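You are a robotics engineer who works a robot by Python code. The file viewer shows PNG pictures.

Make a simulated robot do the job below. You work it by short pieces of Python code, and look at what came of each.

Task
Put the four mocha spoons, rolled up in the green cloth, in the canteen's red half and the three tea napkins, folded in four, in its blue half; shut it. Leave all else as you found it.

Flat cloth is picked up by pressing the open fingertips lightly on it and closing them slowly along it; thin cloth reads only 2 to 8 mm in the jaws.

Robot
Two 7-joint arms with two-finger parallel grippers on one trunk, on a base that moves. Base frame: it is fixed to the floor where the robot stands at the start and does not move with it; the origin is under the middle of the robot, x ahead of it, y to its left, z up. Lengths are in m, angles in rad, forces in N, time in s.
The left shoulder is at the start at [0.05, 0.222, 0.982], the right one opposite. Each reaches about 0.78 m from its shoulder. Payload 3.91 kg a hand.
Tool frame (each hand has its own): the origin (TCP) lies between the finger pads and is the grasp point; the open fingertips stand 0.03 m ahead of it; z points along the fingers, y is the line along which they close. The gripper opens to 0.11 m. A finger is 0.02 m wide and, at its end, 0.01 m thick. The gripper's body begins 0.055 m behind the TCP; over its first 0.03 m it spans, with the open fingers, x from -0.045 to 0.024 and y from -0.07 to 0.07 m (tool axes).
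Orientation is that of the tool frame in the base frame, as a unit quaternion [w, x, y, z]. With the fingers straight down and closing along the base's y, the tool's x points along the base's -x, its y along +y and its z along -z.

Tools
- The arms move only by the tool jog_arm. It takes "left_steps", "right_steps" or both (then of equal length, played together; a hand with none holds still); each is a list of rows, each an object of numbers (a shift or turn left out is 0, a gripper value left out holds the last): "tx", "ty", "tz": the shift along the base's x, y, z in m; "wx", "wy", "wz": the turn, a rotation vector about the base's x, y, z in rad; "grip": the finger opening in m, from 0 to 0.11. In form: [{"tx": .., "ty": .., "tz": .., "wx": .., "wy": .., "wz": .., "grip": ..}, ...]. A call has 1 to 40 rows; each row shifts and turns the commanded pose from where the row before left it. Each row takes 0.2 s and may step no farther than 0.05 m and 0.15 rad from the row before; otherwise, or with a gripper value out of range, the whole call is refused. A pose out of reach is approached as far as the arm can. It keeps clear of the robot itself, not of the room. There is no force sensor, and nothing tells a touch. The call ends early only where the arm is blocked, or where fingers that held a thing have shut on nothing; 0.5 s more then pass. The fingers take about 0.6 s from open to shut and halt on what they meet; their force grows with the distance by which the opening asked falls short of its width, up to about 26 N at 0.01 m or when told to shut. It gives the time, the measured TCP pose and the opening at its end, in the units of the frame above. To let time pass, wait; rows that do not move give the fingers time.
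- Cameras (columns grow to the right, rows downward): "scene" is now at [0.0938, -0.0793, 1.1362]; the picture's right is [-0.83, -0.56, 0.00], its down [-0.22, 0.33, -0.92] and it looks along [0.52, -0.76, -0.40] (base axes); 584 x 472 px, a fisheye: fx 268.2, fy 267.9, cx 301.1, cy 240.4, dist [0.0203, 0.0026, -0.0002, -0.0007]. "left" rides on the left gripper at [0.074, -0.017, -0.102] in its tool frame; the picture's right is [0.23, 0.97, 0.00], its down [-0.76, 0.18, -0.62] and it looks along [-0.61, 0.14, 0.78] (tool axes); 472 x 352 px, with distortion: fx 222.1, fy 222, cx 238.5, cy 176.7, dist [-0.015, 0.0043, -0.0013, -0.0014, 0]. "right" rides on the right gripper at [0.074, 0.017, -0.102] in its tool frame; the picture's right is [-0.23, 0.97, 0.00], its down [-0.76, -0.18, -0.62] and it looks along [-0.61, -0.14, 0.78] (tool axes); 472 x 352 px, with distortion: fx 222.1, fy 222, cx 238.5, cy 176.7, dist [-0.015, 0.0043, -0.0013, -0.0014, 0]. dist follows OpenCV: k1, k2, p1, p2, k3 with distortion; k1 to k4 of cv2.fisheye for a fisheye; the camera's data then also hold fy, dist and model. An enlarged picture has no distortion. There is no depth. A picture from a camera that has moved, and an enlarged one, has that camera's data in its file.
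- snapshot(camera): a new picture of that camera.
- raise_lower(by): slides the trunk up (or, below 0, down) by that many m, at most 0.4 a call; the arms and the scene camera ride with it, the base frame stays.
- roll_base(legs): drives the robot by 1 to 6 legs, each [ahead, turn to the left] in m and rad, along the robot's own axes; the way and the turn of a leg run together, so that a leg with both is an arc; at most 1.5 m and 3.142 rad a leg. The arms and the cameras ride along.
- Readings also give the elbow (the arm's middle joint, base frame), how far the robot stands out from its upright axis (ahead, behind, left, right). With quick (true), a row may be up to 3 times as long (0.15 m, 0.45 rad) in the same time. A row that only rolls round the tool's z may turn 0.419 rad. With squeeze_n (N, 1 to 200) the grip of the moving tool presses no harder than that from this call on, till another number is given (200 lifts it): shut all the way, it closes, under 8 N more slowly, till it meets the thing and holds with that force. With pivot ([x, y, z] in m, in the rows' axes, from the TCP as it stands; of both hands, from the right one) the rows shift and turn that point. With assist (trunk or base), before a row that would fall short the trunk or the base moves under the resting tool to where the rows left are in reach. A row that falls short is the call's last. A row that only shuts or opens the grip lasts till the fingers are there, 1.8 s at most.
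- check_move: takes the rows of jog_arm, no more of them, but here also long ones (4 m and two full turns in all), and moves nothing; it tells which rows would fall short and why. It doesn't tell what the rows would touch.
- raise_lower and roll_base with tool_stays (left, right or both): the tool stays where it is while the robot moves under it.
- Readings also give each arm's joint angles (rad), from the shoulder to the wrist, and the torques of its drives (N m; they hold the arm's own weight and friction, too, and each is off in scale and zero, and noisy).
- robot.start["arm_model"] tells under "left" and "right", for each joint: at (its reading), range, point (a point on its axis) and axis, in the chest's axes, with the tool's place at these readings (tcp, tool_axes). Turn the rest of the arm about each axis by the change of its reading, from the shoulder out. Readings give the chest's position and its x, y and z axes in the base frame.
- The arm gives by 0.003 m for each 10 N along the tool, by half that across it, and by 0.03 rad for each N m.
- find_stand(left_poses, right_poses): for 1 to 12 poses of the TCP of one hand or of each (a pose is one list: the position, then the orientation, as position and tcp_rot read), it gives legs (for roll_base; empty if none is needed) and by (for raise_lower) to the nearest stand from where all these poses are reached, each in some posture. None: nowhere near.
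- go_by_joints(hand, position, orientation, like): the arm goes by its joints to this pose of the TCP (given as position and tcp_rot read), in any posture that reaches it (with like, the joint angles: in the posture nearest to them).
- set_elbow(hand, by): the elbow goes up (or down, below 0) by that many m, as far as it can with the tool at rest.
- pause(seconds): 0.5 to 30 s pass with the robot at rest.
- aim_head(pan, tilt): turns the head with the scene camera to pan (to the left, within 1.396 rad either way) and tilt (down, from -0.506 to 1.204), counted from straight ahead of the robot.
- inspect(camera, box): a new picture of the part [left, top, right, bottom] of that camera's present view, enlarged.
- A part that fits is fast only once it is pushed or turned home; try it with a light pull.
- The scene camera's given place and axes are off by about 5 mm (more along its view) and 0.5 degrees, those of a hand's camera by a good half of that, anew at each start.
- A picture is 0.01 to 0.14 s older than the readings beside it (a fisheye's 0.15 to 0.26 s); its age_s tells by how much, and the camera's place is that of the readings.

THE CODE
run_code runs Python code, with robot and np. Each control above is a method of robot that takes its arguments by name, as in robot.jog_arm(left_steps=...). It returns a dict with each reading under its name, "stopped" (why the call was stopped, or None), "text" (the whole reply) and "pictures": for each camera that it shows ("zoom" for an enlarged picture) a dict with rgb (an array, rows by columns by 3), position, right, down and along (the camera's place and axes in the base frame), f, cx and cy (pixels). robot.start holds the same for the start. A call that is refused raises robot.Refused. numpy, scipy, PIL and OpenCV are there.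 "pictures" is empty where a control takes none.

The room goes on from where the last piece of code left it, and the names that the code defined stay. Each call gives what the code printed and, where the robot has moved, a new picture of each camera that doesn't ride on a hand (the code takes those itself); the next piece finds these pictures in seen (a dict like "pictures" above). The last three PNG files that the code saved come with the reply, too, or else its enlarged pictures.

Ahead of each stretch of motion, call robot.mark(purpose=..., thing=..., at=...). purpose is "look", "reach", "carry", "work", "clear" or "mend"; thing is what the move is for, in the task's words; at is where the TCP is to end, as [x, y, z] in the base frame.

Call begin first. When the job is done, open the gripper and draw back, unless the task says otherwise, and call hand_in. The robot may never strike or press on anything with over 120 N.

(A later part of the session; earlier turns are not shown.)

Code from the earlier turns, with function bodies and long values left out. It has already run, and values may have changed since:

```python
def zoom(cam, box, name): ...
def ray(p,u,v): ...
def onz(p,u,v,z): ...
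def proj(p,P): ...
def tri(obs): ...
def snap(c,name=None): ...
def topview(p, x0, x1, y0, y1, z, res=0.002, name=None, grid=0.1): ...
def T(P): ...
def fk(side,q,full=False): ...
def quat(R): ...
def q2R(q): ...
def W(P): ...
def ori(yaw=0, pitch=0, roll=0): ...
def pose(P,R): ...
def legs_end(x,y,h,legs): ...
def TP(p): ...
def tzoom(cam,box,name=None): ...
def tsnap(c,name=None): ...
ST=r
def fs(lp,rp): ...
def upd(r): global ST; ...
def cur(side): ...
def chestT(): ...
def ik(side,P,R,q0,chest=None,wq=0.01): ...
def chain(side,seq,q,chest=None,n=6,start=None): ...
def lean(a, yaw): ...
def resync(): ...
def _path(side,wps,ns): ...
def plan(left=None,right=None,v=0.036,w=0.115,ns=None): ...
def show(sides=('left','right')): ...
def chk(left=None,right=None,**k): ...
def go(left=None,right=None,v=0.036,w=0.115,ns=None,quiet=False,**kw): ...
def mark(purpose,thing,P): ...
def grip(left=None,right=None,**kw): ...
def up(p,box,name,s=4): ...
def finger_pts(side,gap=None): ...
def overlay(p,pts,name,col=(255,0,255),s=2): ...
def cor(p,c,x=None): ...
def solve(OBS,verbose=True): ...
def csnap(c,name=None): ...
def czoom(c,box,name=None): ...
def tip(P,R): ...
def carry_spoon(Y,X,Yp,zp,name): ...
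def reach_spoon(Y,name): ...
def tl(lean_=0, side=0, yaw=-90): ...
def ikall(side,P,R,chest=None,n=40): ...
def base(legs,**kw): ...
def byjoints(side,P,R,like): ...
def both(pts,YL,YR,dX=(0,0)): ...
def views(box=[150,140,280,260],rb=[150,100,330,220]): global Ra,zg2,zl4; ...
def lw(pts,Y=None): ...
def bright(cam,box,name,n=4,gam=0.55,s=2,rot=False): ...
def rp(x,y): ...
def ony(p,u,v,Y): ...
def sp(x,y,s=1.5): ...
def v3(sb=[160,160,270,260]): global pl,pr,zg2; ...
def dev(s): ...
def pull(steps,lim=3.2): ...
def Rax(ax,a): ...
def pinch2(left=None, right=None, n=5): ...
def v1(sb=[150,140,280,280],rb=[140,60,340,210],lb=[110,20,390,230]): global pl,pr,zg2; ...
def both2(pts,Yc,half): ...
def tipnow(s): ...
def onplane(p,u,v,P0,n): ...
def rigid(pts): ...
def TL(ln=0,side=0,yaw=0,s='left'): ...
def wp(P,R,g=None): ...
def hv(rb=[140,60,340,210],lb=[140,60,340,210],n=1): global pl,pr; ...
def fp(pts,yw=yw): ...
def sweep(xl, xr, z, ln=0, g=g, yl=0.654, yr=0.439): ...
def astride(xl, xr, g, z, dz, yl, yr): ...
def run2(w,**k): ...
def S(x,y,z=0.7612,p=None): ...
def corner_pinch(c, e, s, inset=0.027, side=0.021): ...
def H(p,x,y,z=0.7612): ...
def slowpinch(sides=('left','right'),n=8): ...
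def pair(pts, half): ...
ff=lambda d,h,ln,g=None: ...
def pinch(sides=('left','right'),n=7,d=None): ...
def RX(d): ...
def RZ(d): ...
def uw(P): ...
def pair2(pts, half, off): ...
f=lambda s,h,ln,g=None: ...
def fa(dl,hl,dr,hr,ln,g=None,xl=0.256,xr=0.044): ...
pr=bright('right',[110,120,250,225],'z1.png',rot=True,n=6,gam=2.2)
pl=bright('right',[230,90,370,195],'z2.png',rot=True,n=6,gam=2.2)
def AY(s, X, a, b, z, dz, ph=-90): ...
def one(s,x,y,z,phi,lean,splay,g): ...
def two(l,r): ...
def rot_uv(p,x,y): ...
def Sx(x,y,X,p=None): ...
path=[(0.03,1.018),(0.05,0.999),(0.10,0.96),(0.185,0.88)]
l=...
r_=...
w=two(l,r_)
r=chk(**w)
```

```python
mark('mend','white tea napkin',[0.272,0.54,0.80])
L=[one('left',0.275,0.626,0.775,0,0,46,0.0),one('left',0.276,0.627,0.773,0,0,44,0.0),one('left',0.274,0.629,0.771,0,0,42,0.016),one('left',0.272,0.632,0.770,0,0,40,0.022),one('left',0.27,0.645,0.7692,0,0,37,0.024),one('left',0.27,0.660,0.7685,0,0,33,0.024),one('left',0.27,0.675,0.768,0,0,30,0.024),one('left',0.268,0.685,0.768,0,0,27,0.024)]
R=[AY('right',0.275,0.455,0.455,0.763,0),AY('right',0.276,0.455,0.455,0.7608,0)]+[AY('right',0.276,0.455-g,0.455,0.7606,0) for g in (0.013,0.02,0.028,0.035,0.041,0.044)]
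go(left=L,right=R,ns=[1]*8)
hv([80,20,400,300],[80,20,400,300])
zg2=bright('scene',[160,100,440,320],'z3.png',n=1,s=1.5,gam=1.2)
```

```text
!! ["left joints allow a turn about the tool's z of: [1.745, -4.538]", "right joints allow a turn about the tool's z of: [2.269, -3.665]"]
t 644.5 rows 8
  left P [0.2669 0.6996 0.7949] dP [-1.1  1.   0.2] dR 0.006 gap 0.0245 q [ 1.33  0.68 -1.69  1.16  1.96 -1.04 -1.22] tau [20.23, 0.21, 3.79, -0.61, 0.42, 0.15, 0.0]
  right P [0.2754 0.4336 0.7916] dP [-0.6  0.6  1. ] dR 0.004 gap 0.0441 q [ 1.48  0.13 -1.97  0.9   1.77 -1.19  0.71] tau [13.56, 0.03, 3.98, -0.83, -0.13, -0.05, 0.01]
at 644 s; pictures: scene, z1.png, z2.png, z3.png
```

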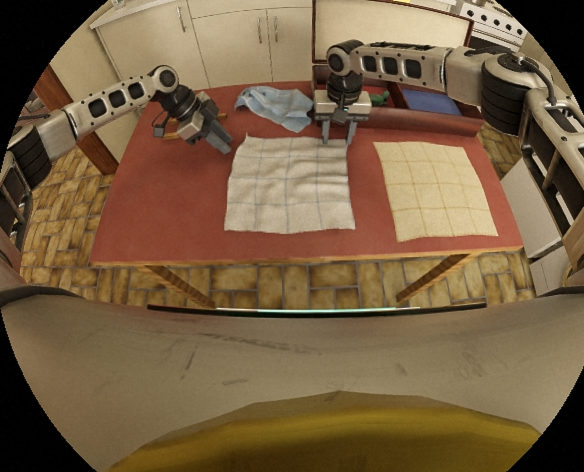

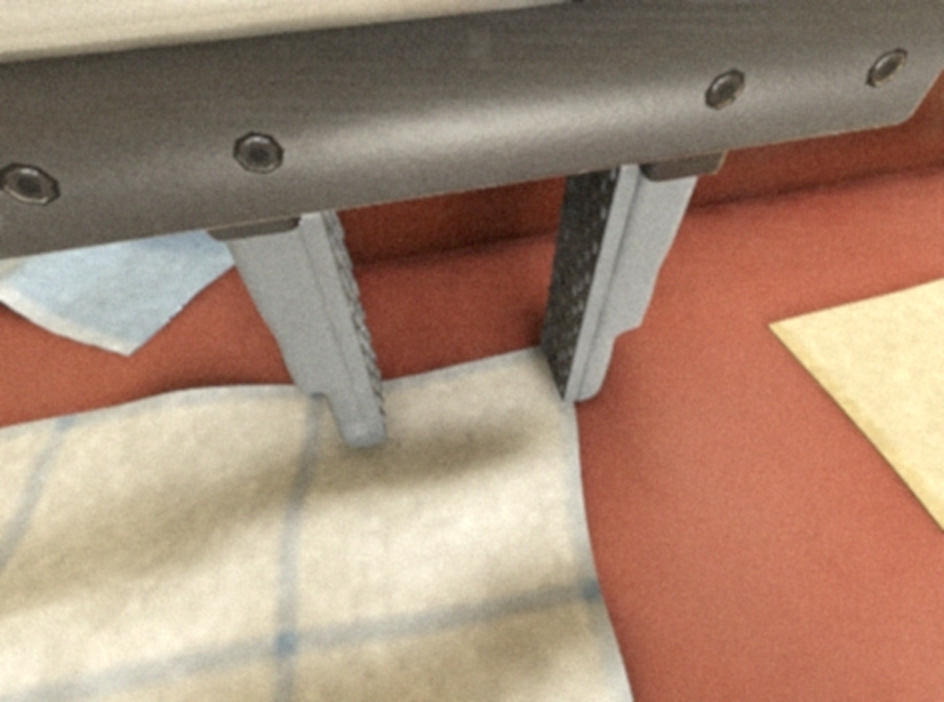

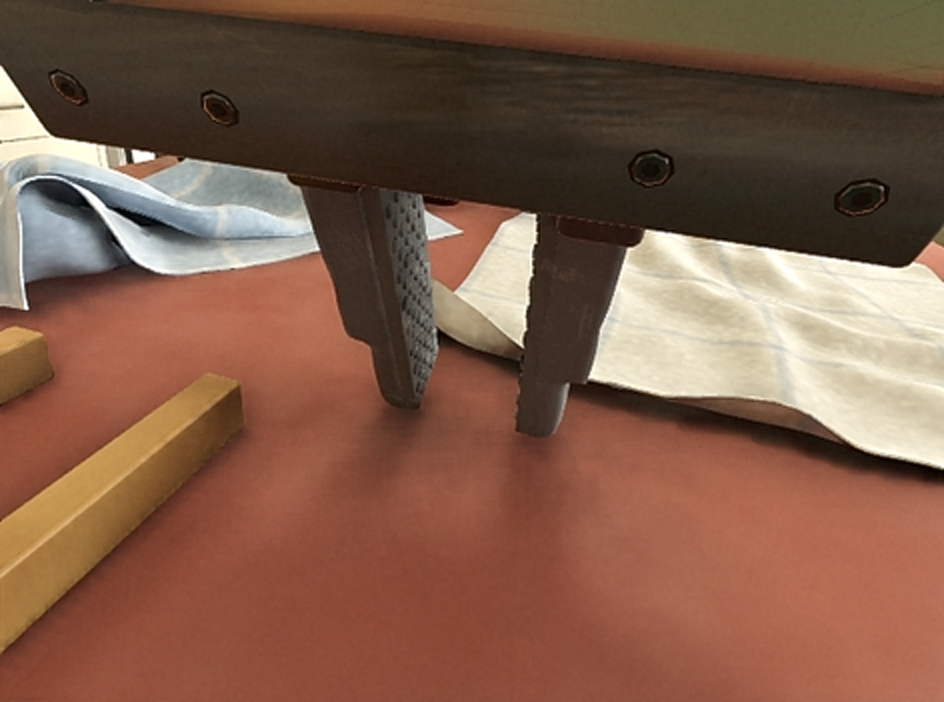

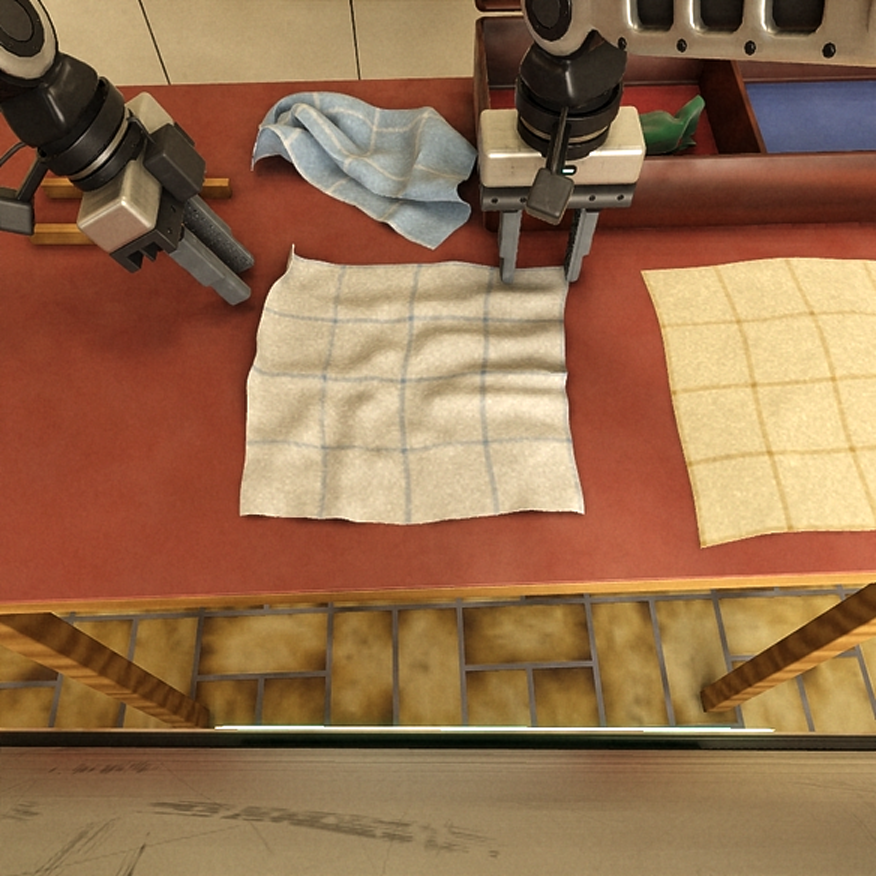

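```python
a=S(408,523); b=S(419,265); m=S(405,379); print(a,b,m,S(406,500),S(416,282))
mark('reach','white tea napkin',[0.15,0.54,0.79])
yn,yf=a[1],b[1]
w=two([(0.266,0.68,0.80,-5,0,22,0.03),(0.265,0.62,0.815,-45,0,8,0.04),(b[0]-0.018,yf,0.785,-90,0,0,0.046)],
      [(0.272,0.434,0.795,-90,0,0,0.044),(0.13,0.46,0.815,-90,0,0,0.046),(a[0]+0.014,yn,0.785,-90,0,0,0.046)])
r=chk(**w)
if 'every row' in r['text']:
    go(**w)
    hv([80,20,400,300],[80,20,400,300])
```

```text
[0.038  0.5493 0.7612] [0.287  0.5373 0.7612] [0.1657 0.5505 0.7612] [0.0568 0.5506 0.7612] [0.2675 0.5402 0.7612]
17 rows: every row is in reach
  !! ["left joints allow a turn about the tool's z of: [0.698, -5.236]", "right joints allow a turn about the tool's z of: [1.222, -4.538]"]
t 648.5 rows 17
  left P [0.2674 0.5376 0.8148] dP [-1.6  0.3 -0.2] dR 0.004 gap 0.0455 q [ 1.47  0.08 -1.84  0.93  1.66 -1.29 -2.25] tau [22.37, -0.27, 3.12, -0.35, 0.02, -0.03, 0.1]
  right P [0.0511 0.5496 0.8152] dP [-0.9  0.2  0.2] dR 0.004 gap 0.0444 q [ 1.67  0.06 -2.05  1.8   1.57 -1.09  1.68] tau [10.75, 0.74, 5.73, 0.43, 0.0, 0.11, -0.04]
at 649 s; pictures: scene, z1.png, z2.png
```

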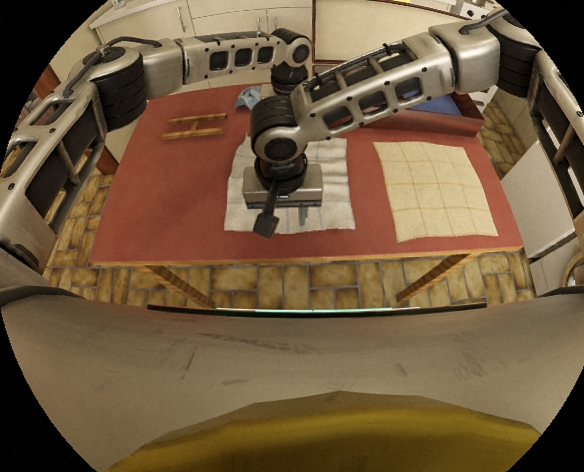

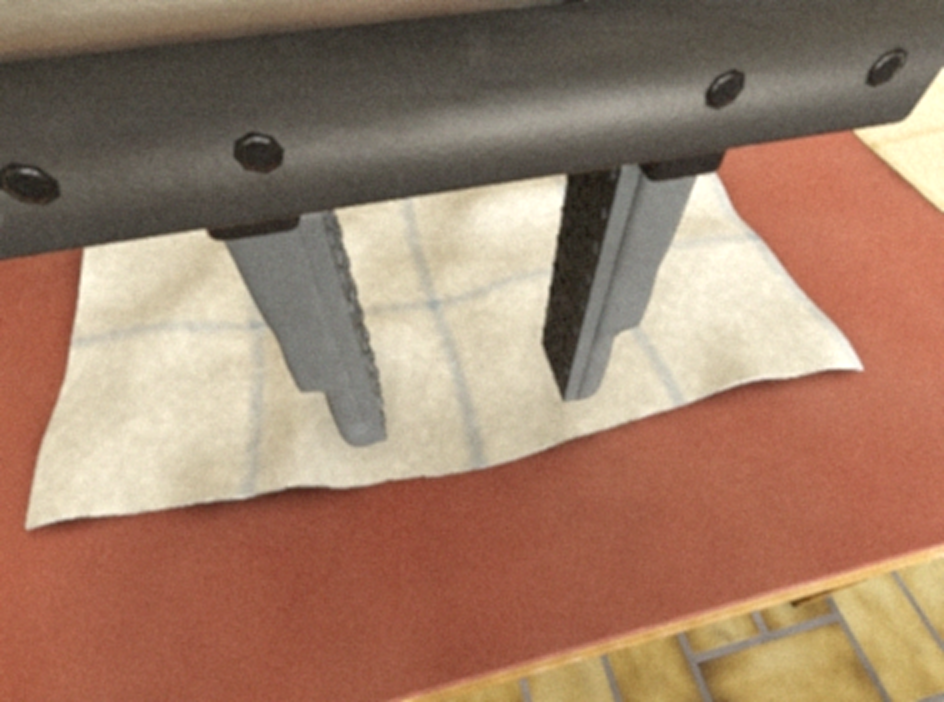

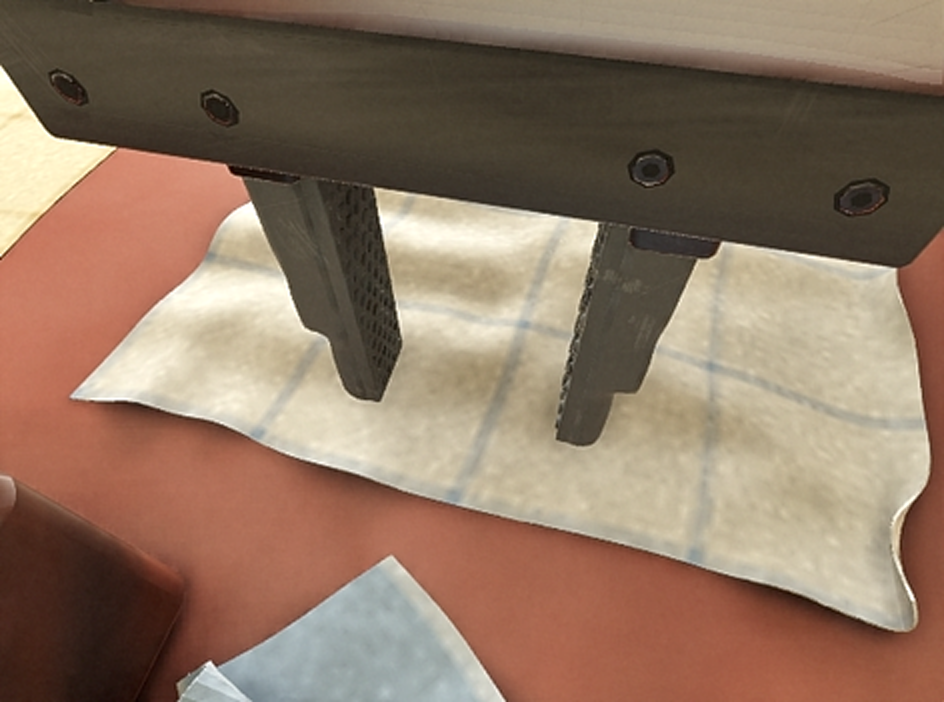

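```python
print(H(pr,479,467),H(pr,466,410),H(pr,434,304)); print(H(pl,452,500),H(pl,480,435),H(pl,523,324))
def fa(xn,xf,pts,sp=0):
    # fore-aft pair: pts=(y,z,lean,grip)
    return two([(xf,y,z,-90,ln,sp,g) for y,z,ln,g in pts],[(xn,y,z,-90,ln,0,g) for y,z,ln,g in pts])
w=fa(0.045,0.268,[(0.545,0.80,0,0),(0.49,0.875,12,0),(0.43,0.89,25,0),(0.455,0.862,28,0),(0.545,0.785,36,0),(0.56,0.775,38,0)])
r=chk(**w); print(r['text'][:500]); print(w['left'][-1][1][:,2])
```

```text
[0.0398 0.55   0.7612] [0.0586 0.5497 0.7612] [0.1026 0.5518 0.7612]
[0.2903 0.535  0.7612] [0.2694 0.5382 0.7612] [0.2253 0.5435 0.7612]
13 rows: every row is in reach
every row is in reach
[ 0.     -0.6157 -0.788 ]
at 649 s; pictures: scene
```

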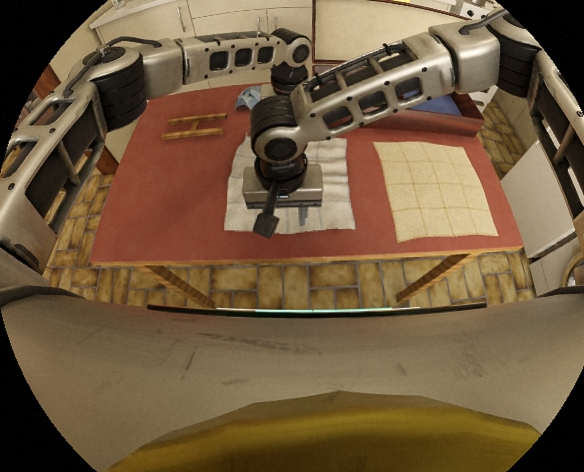

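```python
mark('reach','white tea napkin',[0.165,0.543,0.79])
w=two([(0.2765,0.5366,0.765,-96,0,0,0.046),(0.2765,0.5366,0.7595,-96,0,0,0.046)],[(0.0545,0.5492,0.765,-90,0,0,0.046),(0.0545,0.5492,0.7595,-90,0,0,0.046)])
go(**w,ns=[2,1],quiet=True)
mark('work','white tea napkin',[0.165,0.543,0.79])
pinch(('left','right'),6,d={'left':np.array([0.0,0.005,0.0]),'right':np.array([-0.004,-0.005,0.0])})
hv([80,20,400,300],[80,20,400,300])
```

```text
!! ["left joints allow a turn about the tool's z of: [0.524, -5.411]", "right joints allow a turn about the tool's z of: [1.396, -4.538]"]
  !! ["left joints allow a turn about the tool's z of: [0.524, -5.411]", "right joints allow a turn about the tool's z of: [1.222, -4.712]"]
  left P [0.2758 0.5417 0.7911] dP [-0.7  0.1  1.6] dR 0.007 gap 0.0021 q [ 1.41  0.04 -1.83  0.82  1.63 -1.27 -2.43] tau [19.53, -0.42, 2.08, -1.2, -0.13, -0.15, 0.04]
  right P [0.0496 0.5457 0.7914] dP [-0.9  1.5  1.9] dR 0.006 gap 0.0021 q [ 1.62  0.05 -2.09  1.78  1.51 -1.06  1.7 ] tau [9.26, -0.11, 4.24, 0.45, 0.02, 0.03, -0.02]
pinch times 649.4 657.5 657.8
at 658 s; pictures: scene, z1.png, z2.png
```

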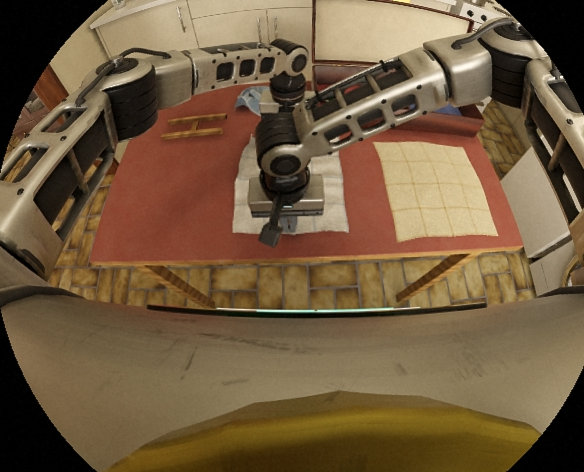

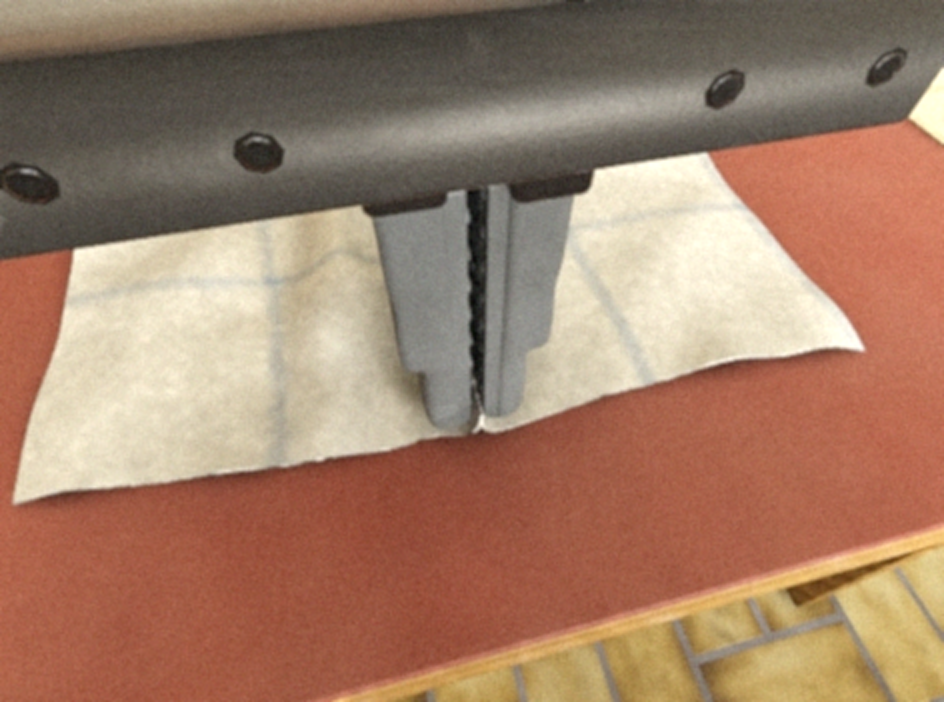

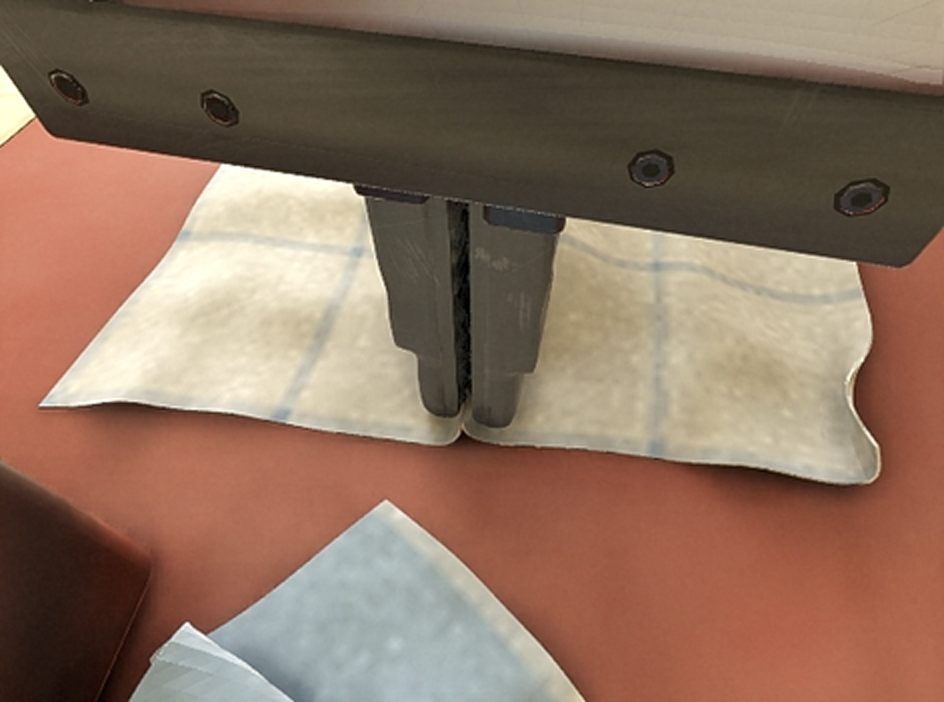

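```python
mark('work','white tea napkin',[0.15,0.54,0.91])
w=two([(0.276,0.542,0.785,-92,0,0,0),(0.270,0.543,0.84,-90,0,0,0),(0.262,0.544,0.885,-90,0,0,0)],[(0.0485,0.544,0.785,-90,0,0,0),(0.040,0.544,0.84,-90,0,0,0),(0.032,0.544,0.885,-90,0,0,0)])
go(**w,ns=[2,3,3])
hv([80,20,400,340],[80,20,400,340])
zg2=bright('scene',[160,100,440,320],'z3.png',n=1,s=1.5,gam=1.2)
```

```text
!! ["left joints allow a turn about the tool's z of: [0.698, -5.236]", "right joints allow a turn about the tool's z of: [1.745, -4.712]"]
t 659.8 rows 8
  left P [0.2607 0.5446 0.9148] dP [-1.3  0.6 -0.2] dR 0.006 gap 0.0021 q [ 1.66  0.16 -1.78  1.09  1.74 -1.44 -2.2 ] tau [22.3, 0.25, 3.46, -1.26, 0.04, -0.13, 0.11]
  right P [0.0308 0.5444 0.916 ] dP [-1.2  0.4  1. ] dR 0.006 gap 0.0021 q [ 1.87  0.13 -1.87  1.96  1.76 -1.24  1.71] tau [10.27, 1.37, 5.92, -0.97, 0.07, 0.05, -0.06]
at 662 s; pictures: scene, z1.png, z2.png, z3.png
```

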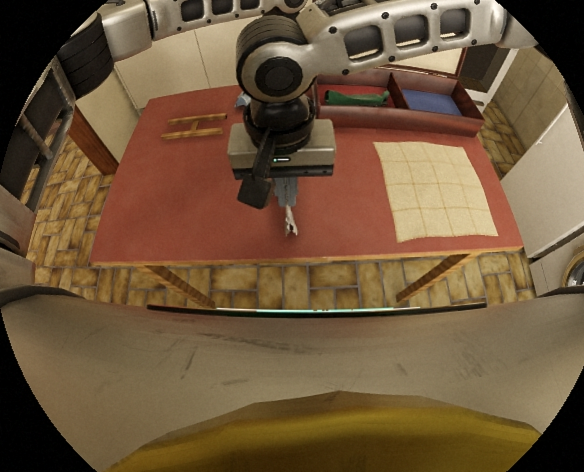

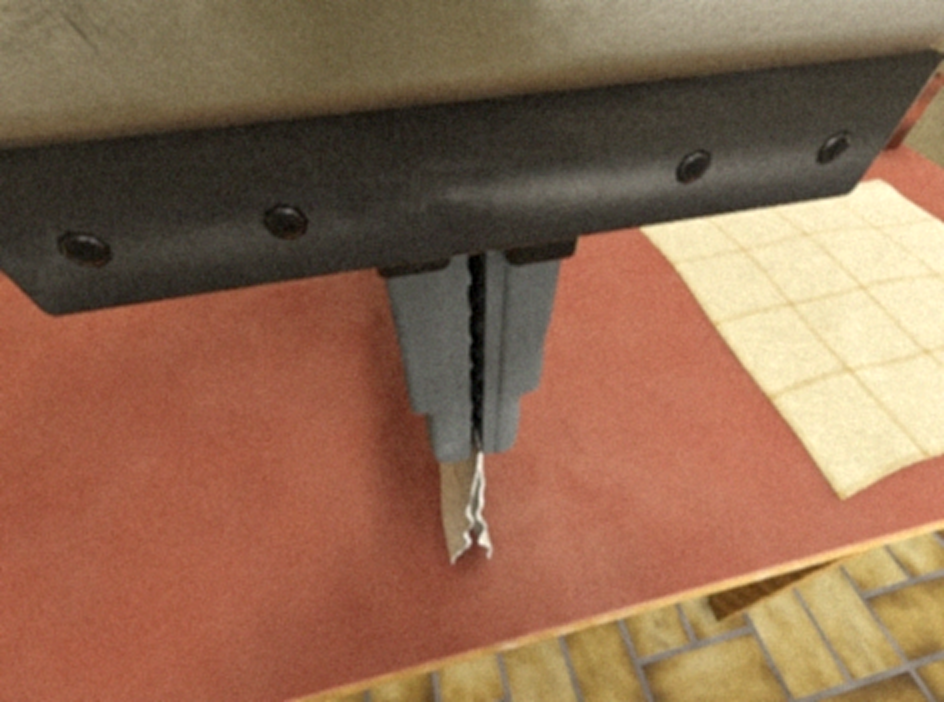

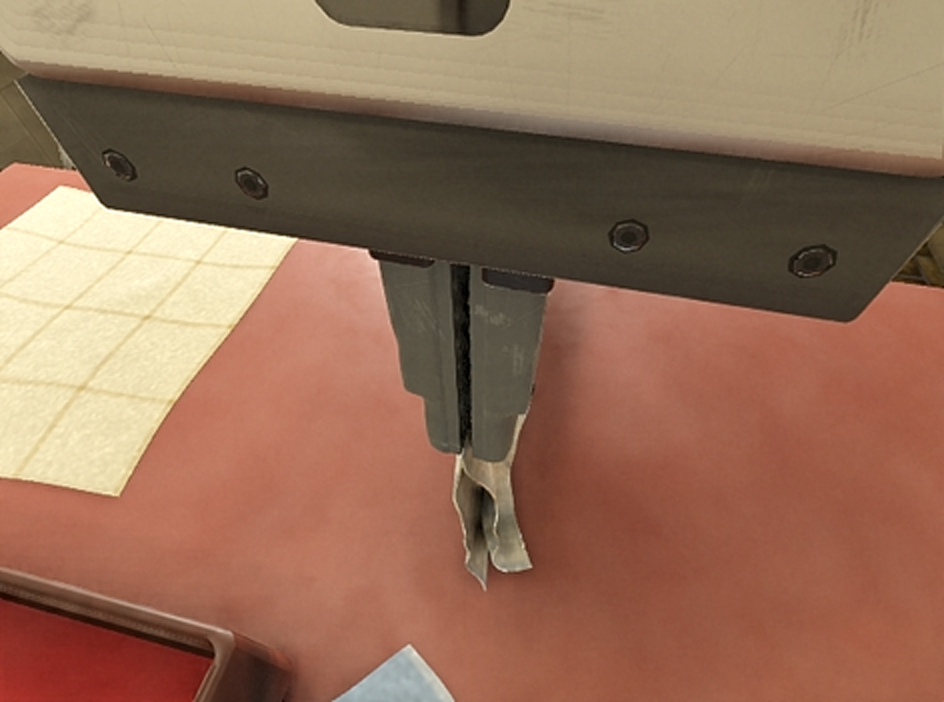

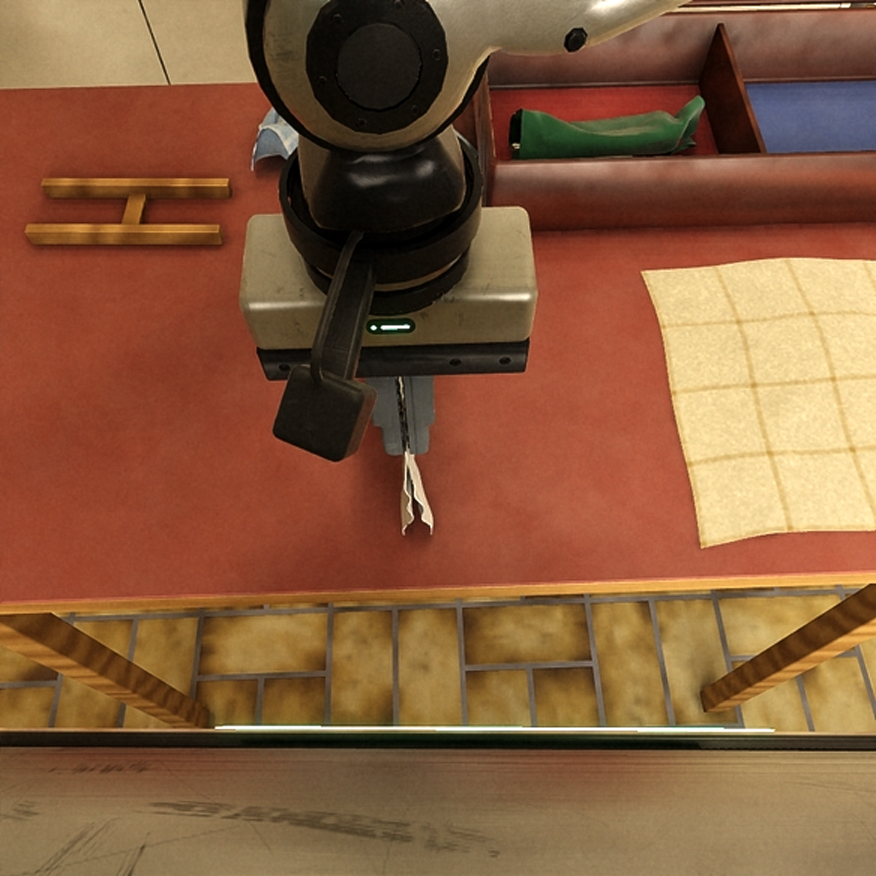

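```python
pts=[(0.62,0.886,-12,0),(0.695,0.879,-24,0),(0.675,0.864,-26,0),(0.645,0.848,-29,0),(0.60,0.812,-33,0),(0.57,0.785,-37,0),(0.558,0.775,-38,0)]
w=fa(0.028,0.258,pts,sp=-4)
r=chk(**w); print(r['text'][:500])
if 'every row' in r['text']:
    mark('work','white tea napkin',[0.143,0.575,0.80])
    go(**w,v=0.024)
    hv([60,20,420,340],[60,20,420,340])
    zg2=bright('scene',[160,100,440,320],'z3.png',n=1,s=1.5,gam=1.2)
```

```text
11 rows: every row is in reach
every row is in reach
  !! ["left joints allow a turn about the tool's z of: [0.0, 0.0]", "right joints allow a turn about the tool's z of: [2.269, -6.283]"]
t 665.9 rows 16
  left P [0.2525 0.5418 0.7991] dP [-3.4  2.2  0.5] dR 0.007 gap 0.0021 q [ 1.22 -0.4  -1.53  0.3   0.78 -1.73 -2.37] tau [20.11, -2.26, 0.5, 0.43, -0.44, -0.61, 0.06]
  right P [0.0269 0.54   0.7992] dP [-1.1  0.5  0.6] dR 0.001 gap 0.0021 q [ 1.47  0.5  -2.1   2.06  1.09 -0.46  1.71] tau [10.07, -0.74, 5.74, 2.22, -0.04, 0.66, 0.01]
at 666 s; pictures: scene, z1.png, z2.png, z3.png
```

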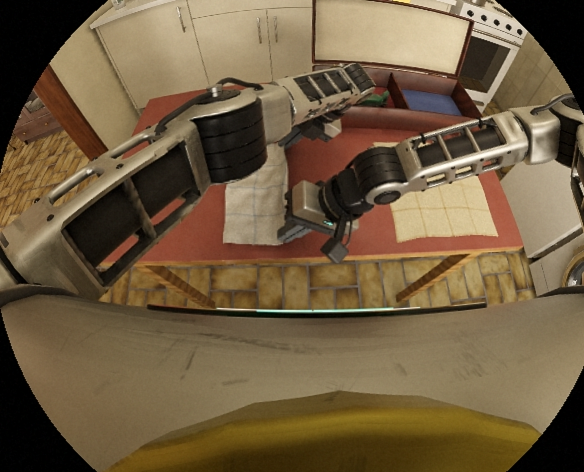

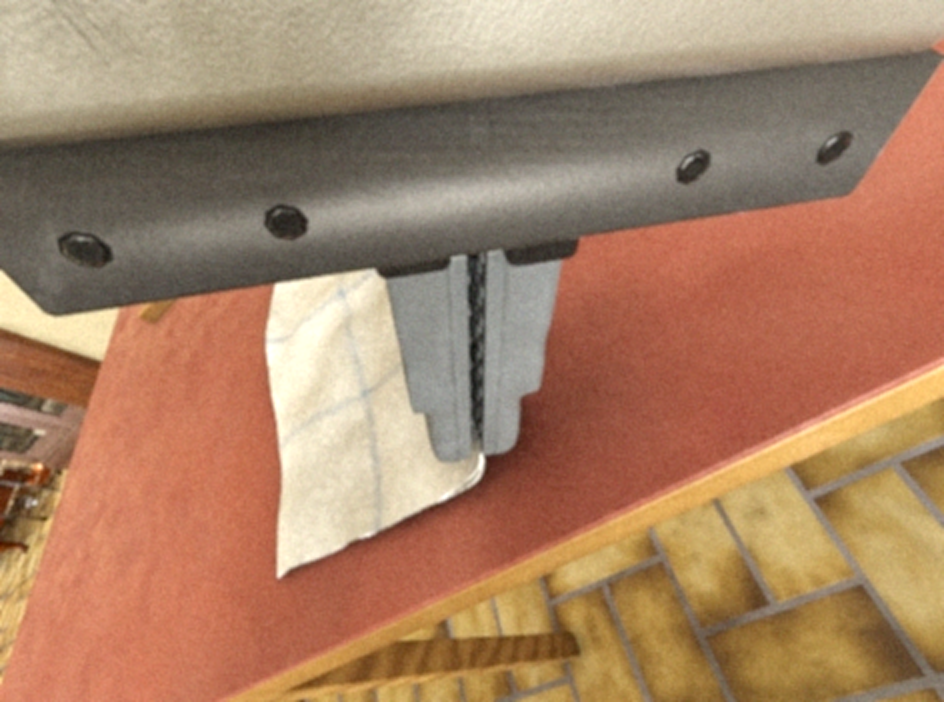

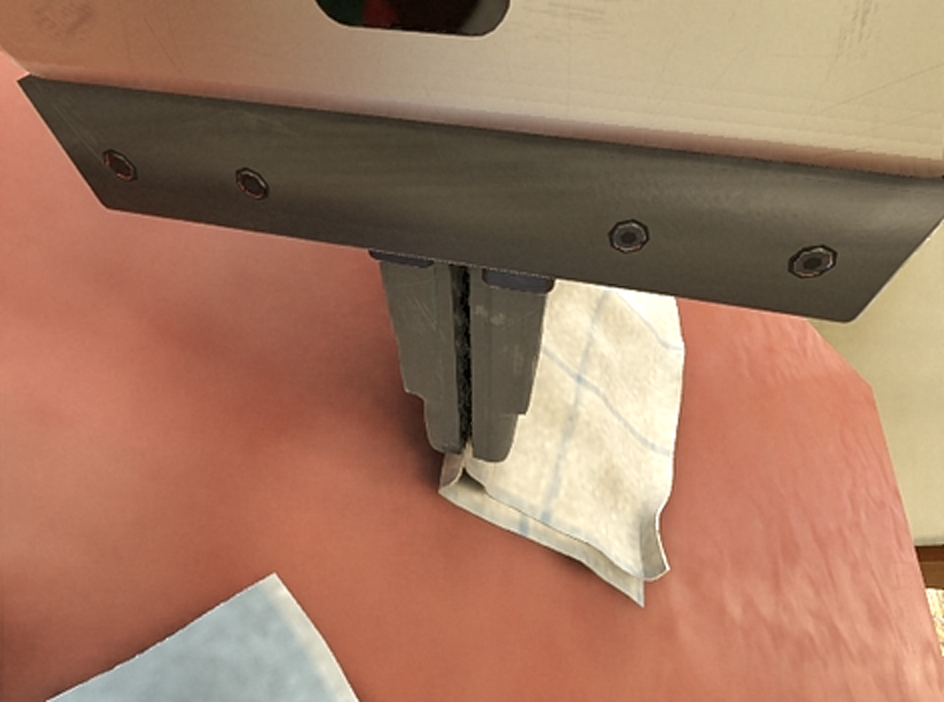

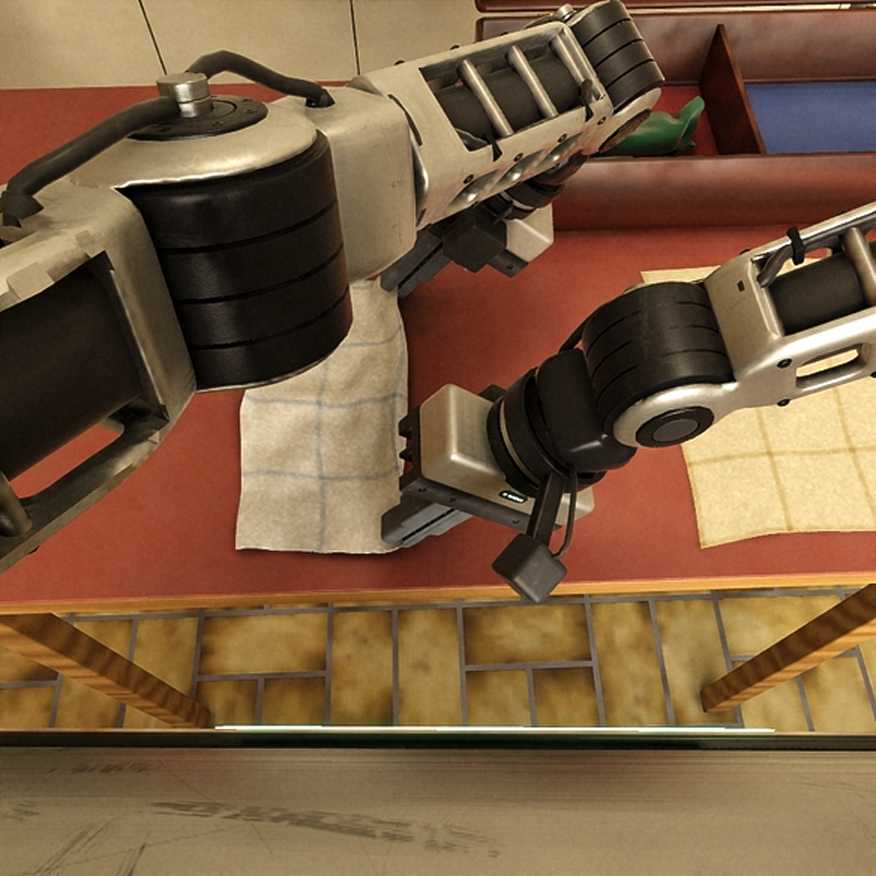

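```python
pts=[(0.556,0.7745,-35,0.012),(0.551,0.7745,-32,0.018),(0.538,0.776,-27,0.02),(0.524,0.782,-21,0.022),(0.52,0.81,-10,0.03)]
w=fa(0.028,0.256,pts,sp=-4)
w2=pair([(0.143,0.565,0.825,-55,0,3,0.04,0.09),(0.143,0.60,0.815,0,0,7,0.046,0.056)],0.06)
w={k:w[k]+w2[k] for k in w}
r=chk(**w); print(r['text'][:500])
if 'every row' in r['text']:
    mark('clear','white tea napkin',[0.143,0.60,0.845])
    go(**w)
    hv([60,20,420,290],[60,20,420,290])
    zg2=bright('scene',[140,100,420,320],'z3.png',n=1,s=1.5,gam=1.2)
```

```text
21 rows: every row is in reach
every row is in reach
  !! ["left joints allow a turn about the tool's z of: [2.443, -3.665]", "right joints allow a turn about the tool's z of: [3.316, -2.618]"]
t 670.6 rows 21
  left P [0.1412 0.6606 0.8445] dP [-1.8  0.9 -0.3] dR 0.003 gap 0.0458 q [ 0.81  0.64 -0.89  1.89  1.11 -1.77 -0.56] tau [16.2, 1.24, 3.35, 1.45, 0.14, 0.0, -0.04]
  right P [0.1417 0.5409 0.8454] dP [-1.3  0.6  0.6] dR 0.005 gap 0.0458 q [ 1.67  0.17 -1.97  1.57  1.71 -1.07 -0.26] tau [12.43, 0.65, 6.0, -0.13, -0.1, 0.26, 0.03]
at 671 s; pictures: scene, z1.png, z2.png, z3.png
```

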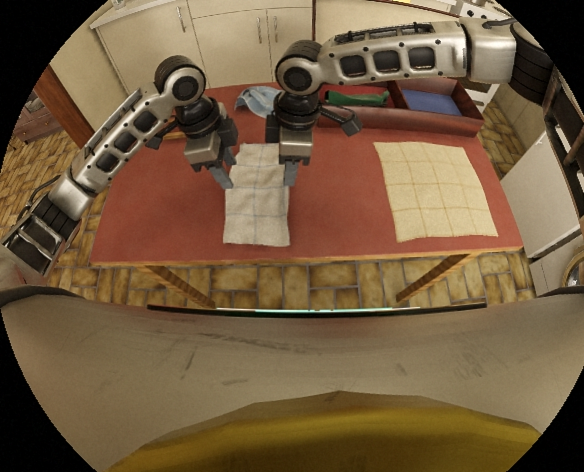

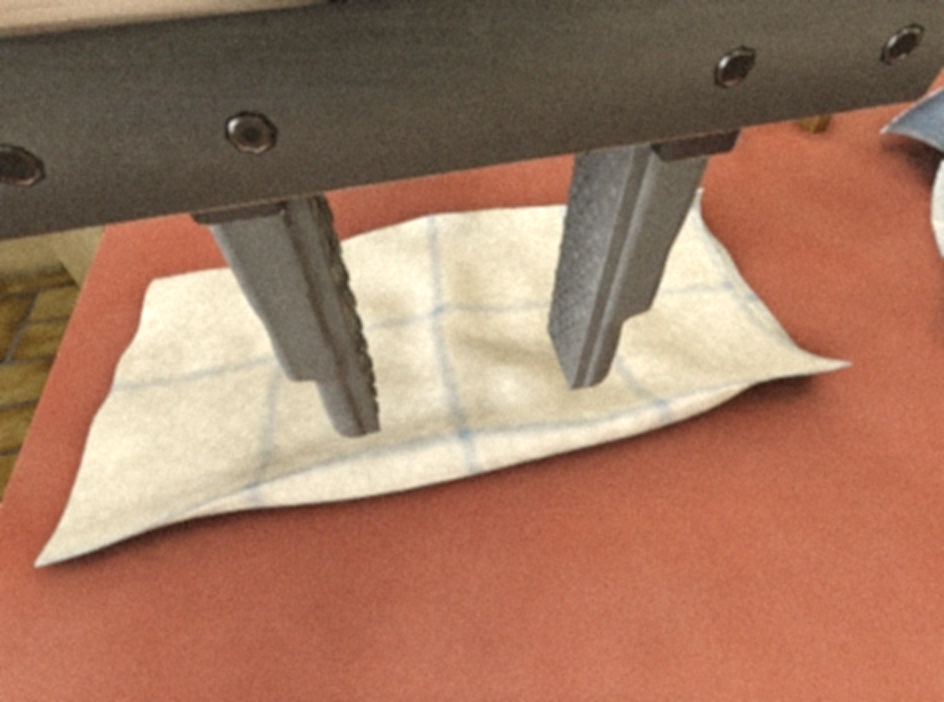

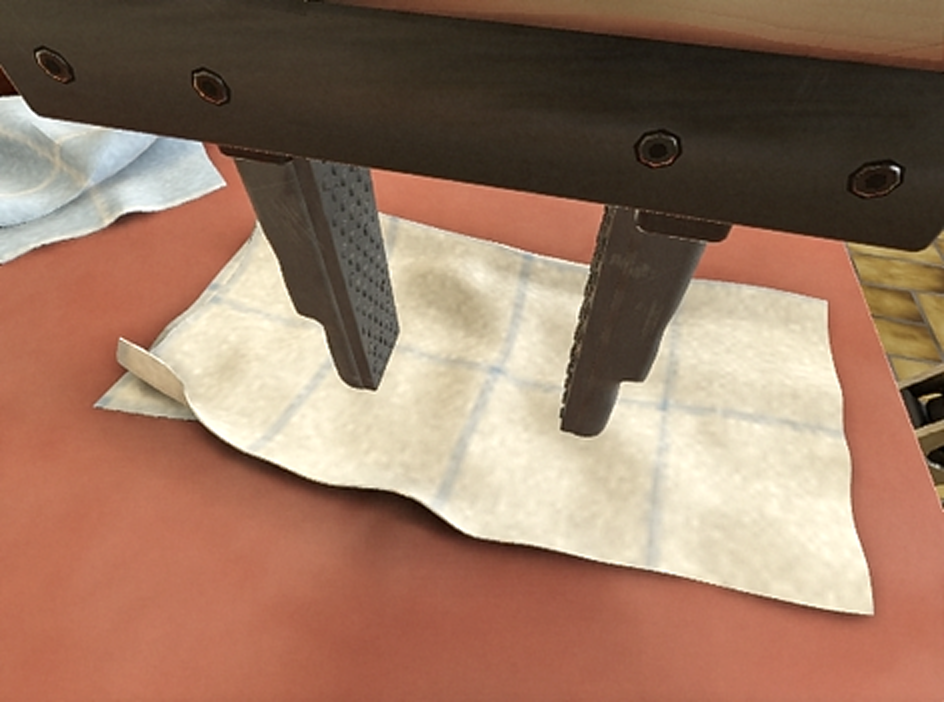

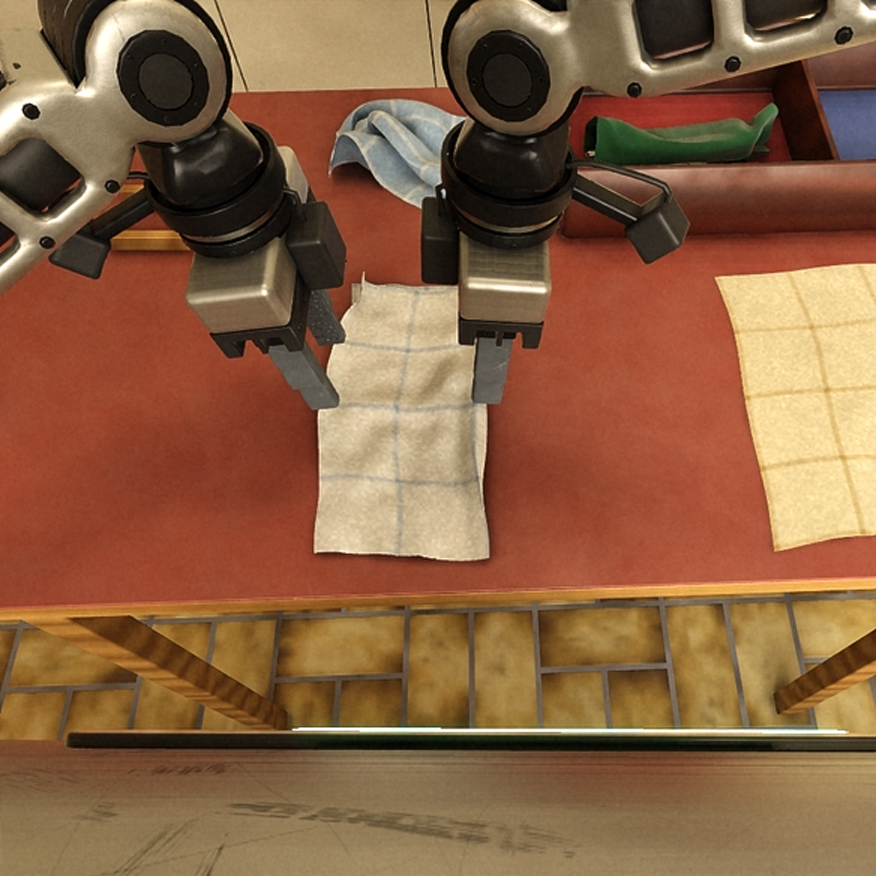

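```python
print('hem',H(pl,437,508,0.766),H(pl,437,508,0.762),H(pr,434,214,0.766),'mid',H(pl,494,371,0.763),H(pr,437,310,0.763),'spine',H(pr,465,436,0.768),H(pr,474,474,0.762),H(pl,528,256,0.768))
print([H(pl,*a,0.762) for a in [(480,537),(560,552),(330,485),(874,613),(94,406)]])
print(T(ST['left_elbow']),T(ST['right_elbow']),T(ST['chest position']))
```

```text
hem [0.1492 0.6705 0.766 ] [0.1498 0.6688 0.762 ] [0.1517 0.6848 0.766 ] mid [0.1432 0.6127 0.763 ] [0.142  0.6225 0.763 ] spine [0.1404 0.5579 0.768 ] [0.1408 0.547  0.762 ] [0.1408 0.5495 0.768 ]
[array([0.1348, 0.6744, 0.762 ]), array([0.1107, 0.6732, 0.762 ]), array([0.1851, 0.6695, 0.762 ]), array([0.0227, 0.6694, 0.762 ]), array([0.2774, 0.6613, 0.762 ])]
[-0.0259  0.9059  0.957 ] [0.0583 0.2618 1.139 ] [-0.2779  0.5275  1.118 ]
at 671 s; pictures: none, as the robot has not moved
```

```python
mark('reach','white tea napkin',[0.144,0.61,0.79])
w=two([(0.1478,0.6535,0.778,-4,0,6,0.046),(0.1478,0.6535,0.765,-4,0,6,0.046),(0.1478,0.6535,0.7606,-4,0,6,0.046)],
      [(0.142,0.565,0.778,0,0,11,0.046),(0.142,0.565,0.766,0,0,11,0.046),(0.142,0.565,0.7614,0,0,11,0.046)])
go(**w,ns=[3,1,1])
hv([80,20,400,300],[80,20,400,300])
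zg2=bright('scene',[140,100,420,320],'z3.png',n=1,s=1.5,gam=1.2)
```

```text
!! ["left joints allow a turn about the tool's z of: [2.443, -4.014]", "right joints allow a turn about the tool's z of: [3.316, -2.618]"]
t 672.0 rows 5
  left P [0.1465 0.6571 0.7923] dP [-1.5  0.4  1.9] dR 0.005 gap 0.0458 q [ 0.76  0.62 -0.96  1.78  1.02 -1.66 -0.68] tau [13.97, 1.52, 3.08, 1.39, -0.02, 0.15, -0.05]
  right P [0.1406 0.5599 0.793 ] dP [-1.4  0.7  2.2] dR 0.005 gap 0.0458 q [ 1.55  0.12 -2.01  1.49  1.64 -0.94 -0.27] tau [11.06, 0.39, 4.81, 0.31, -0.14, 0.06, -0.06]
at 672 s; pictures: scene, z1.png, z2.png, z3.png
```

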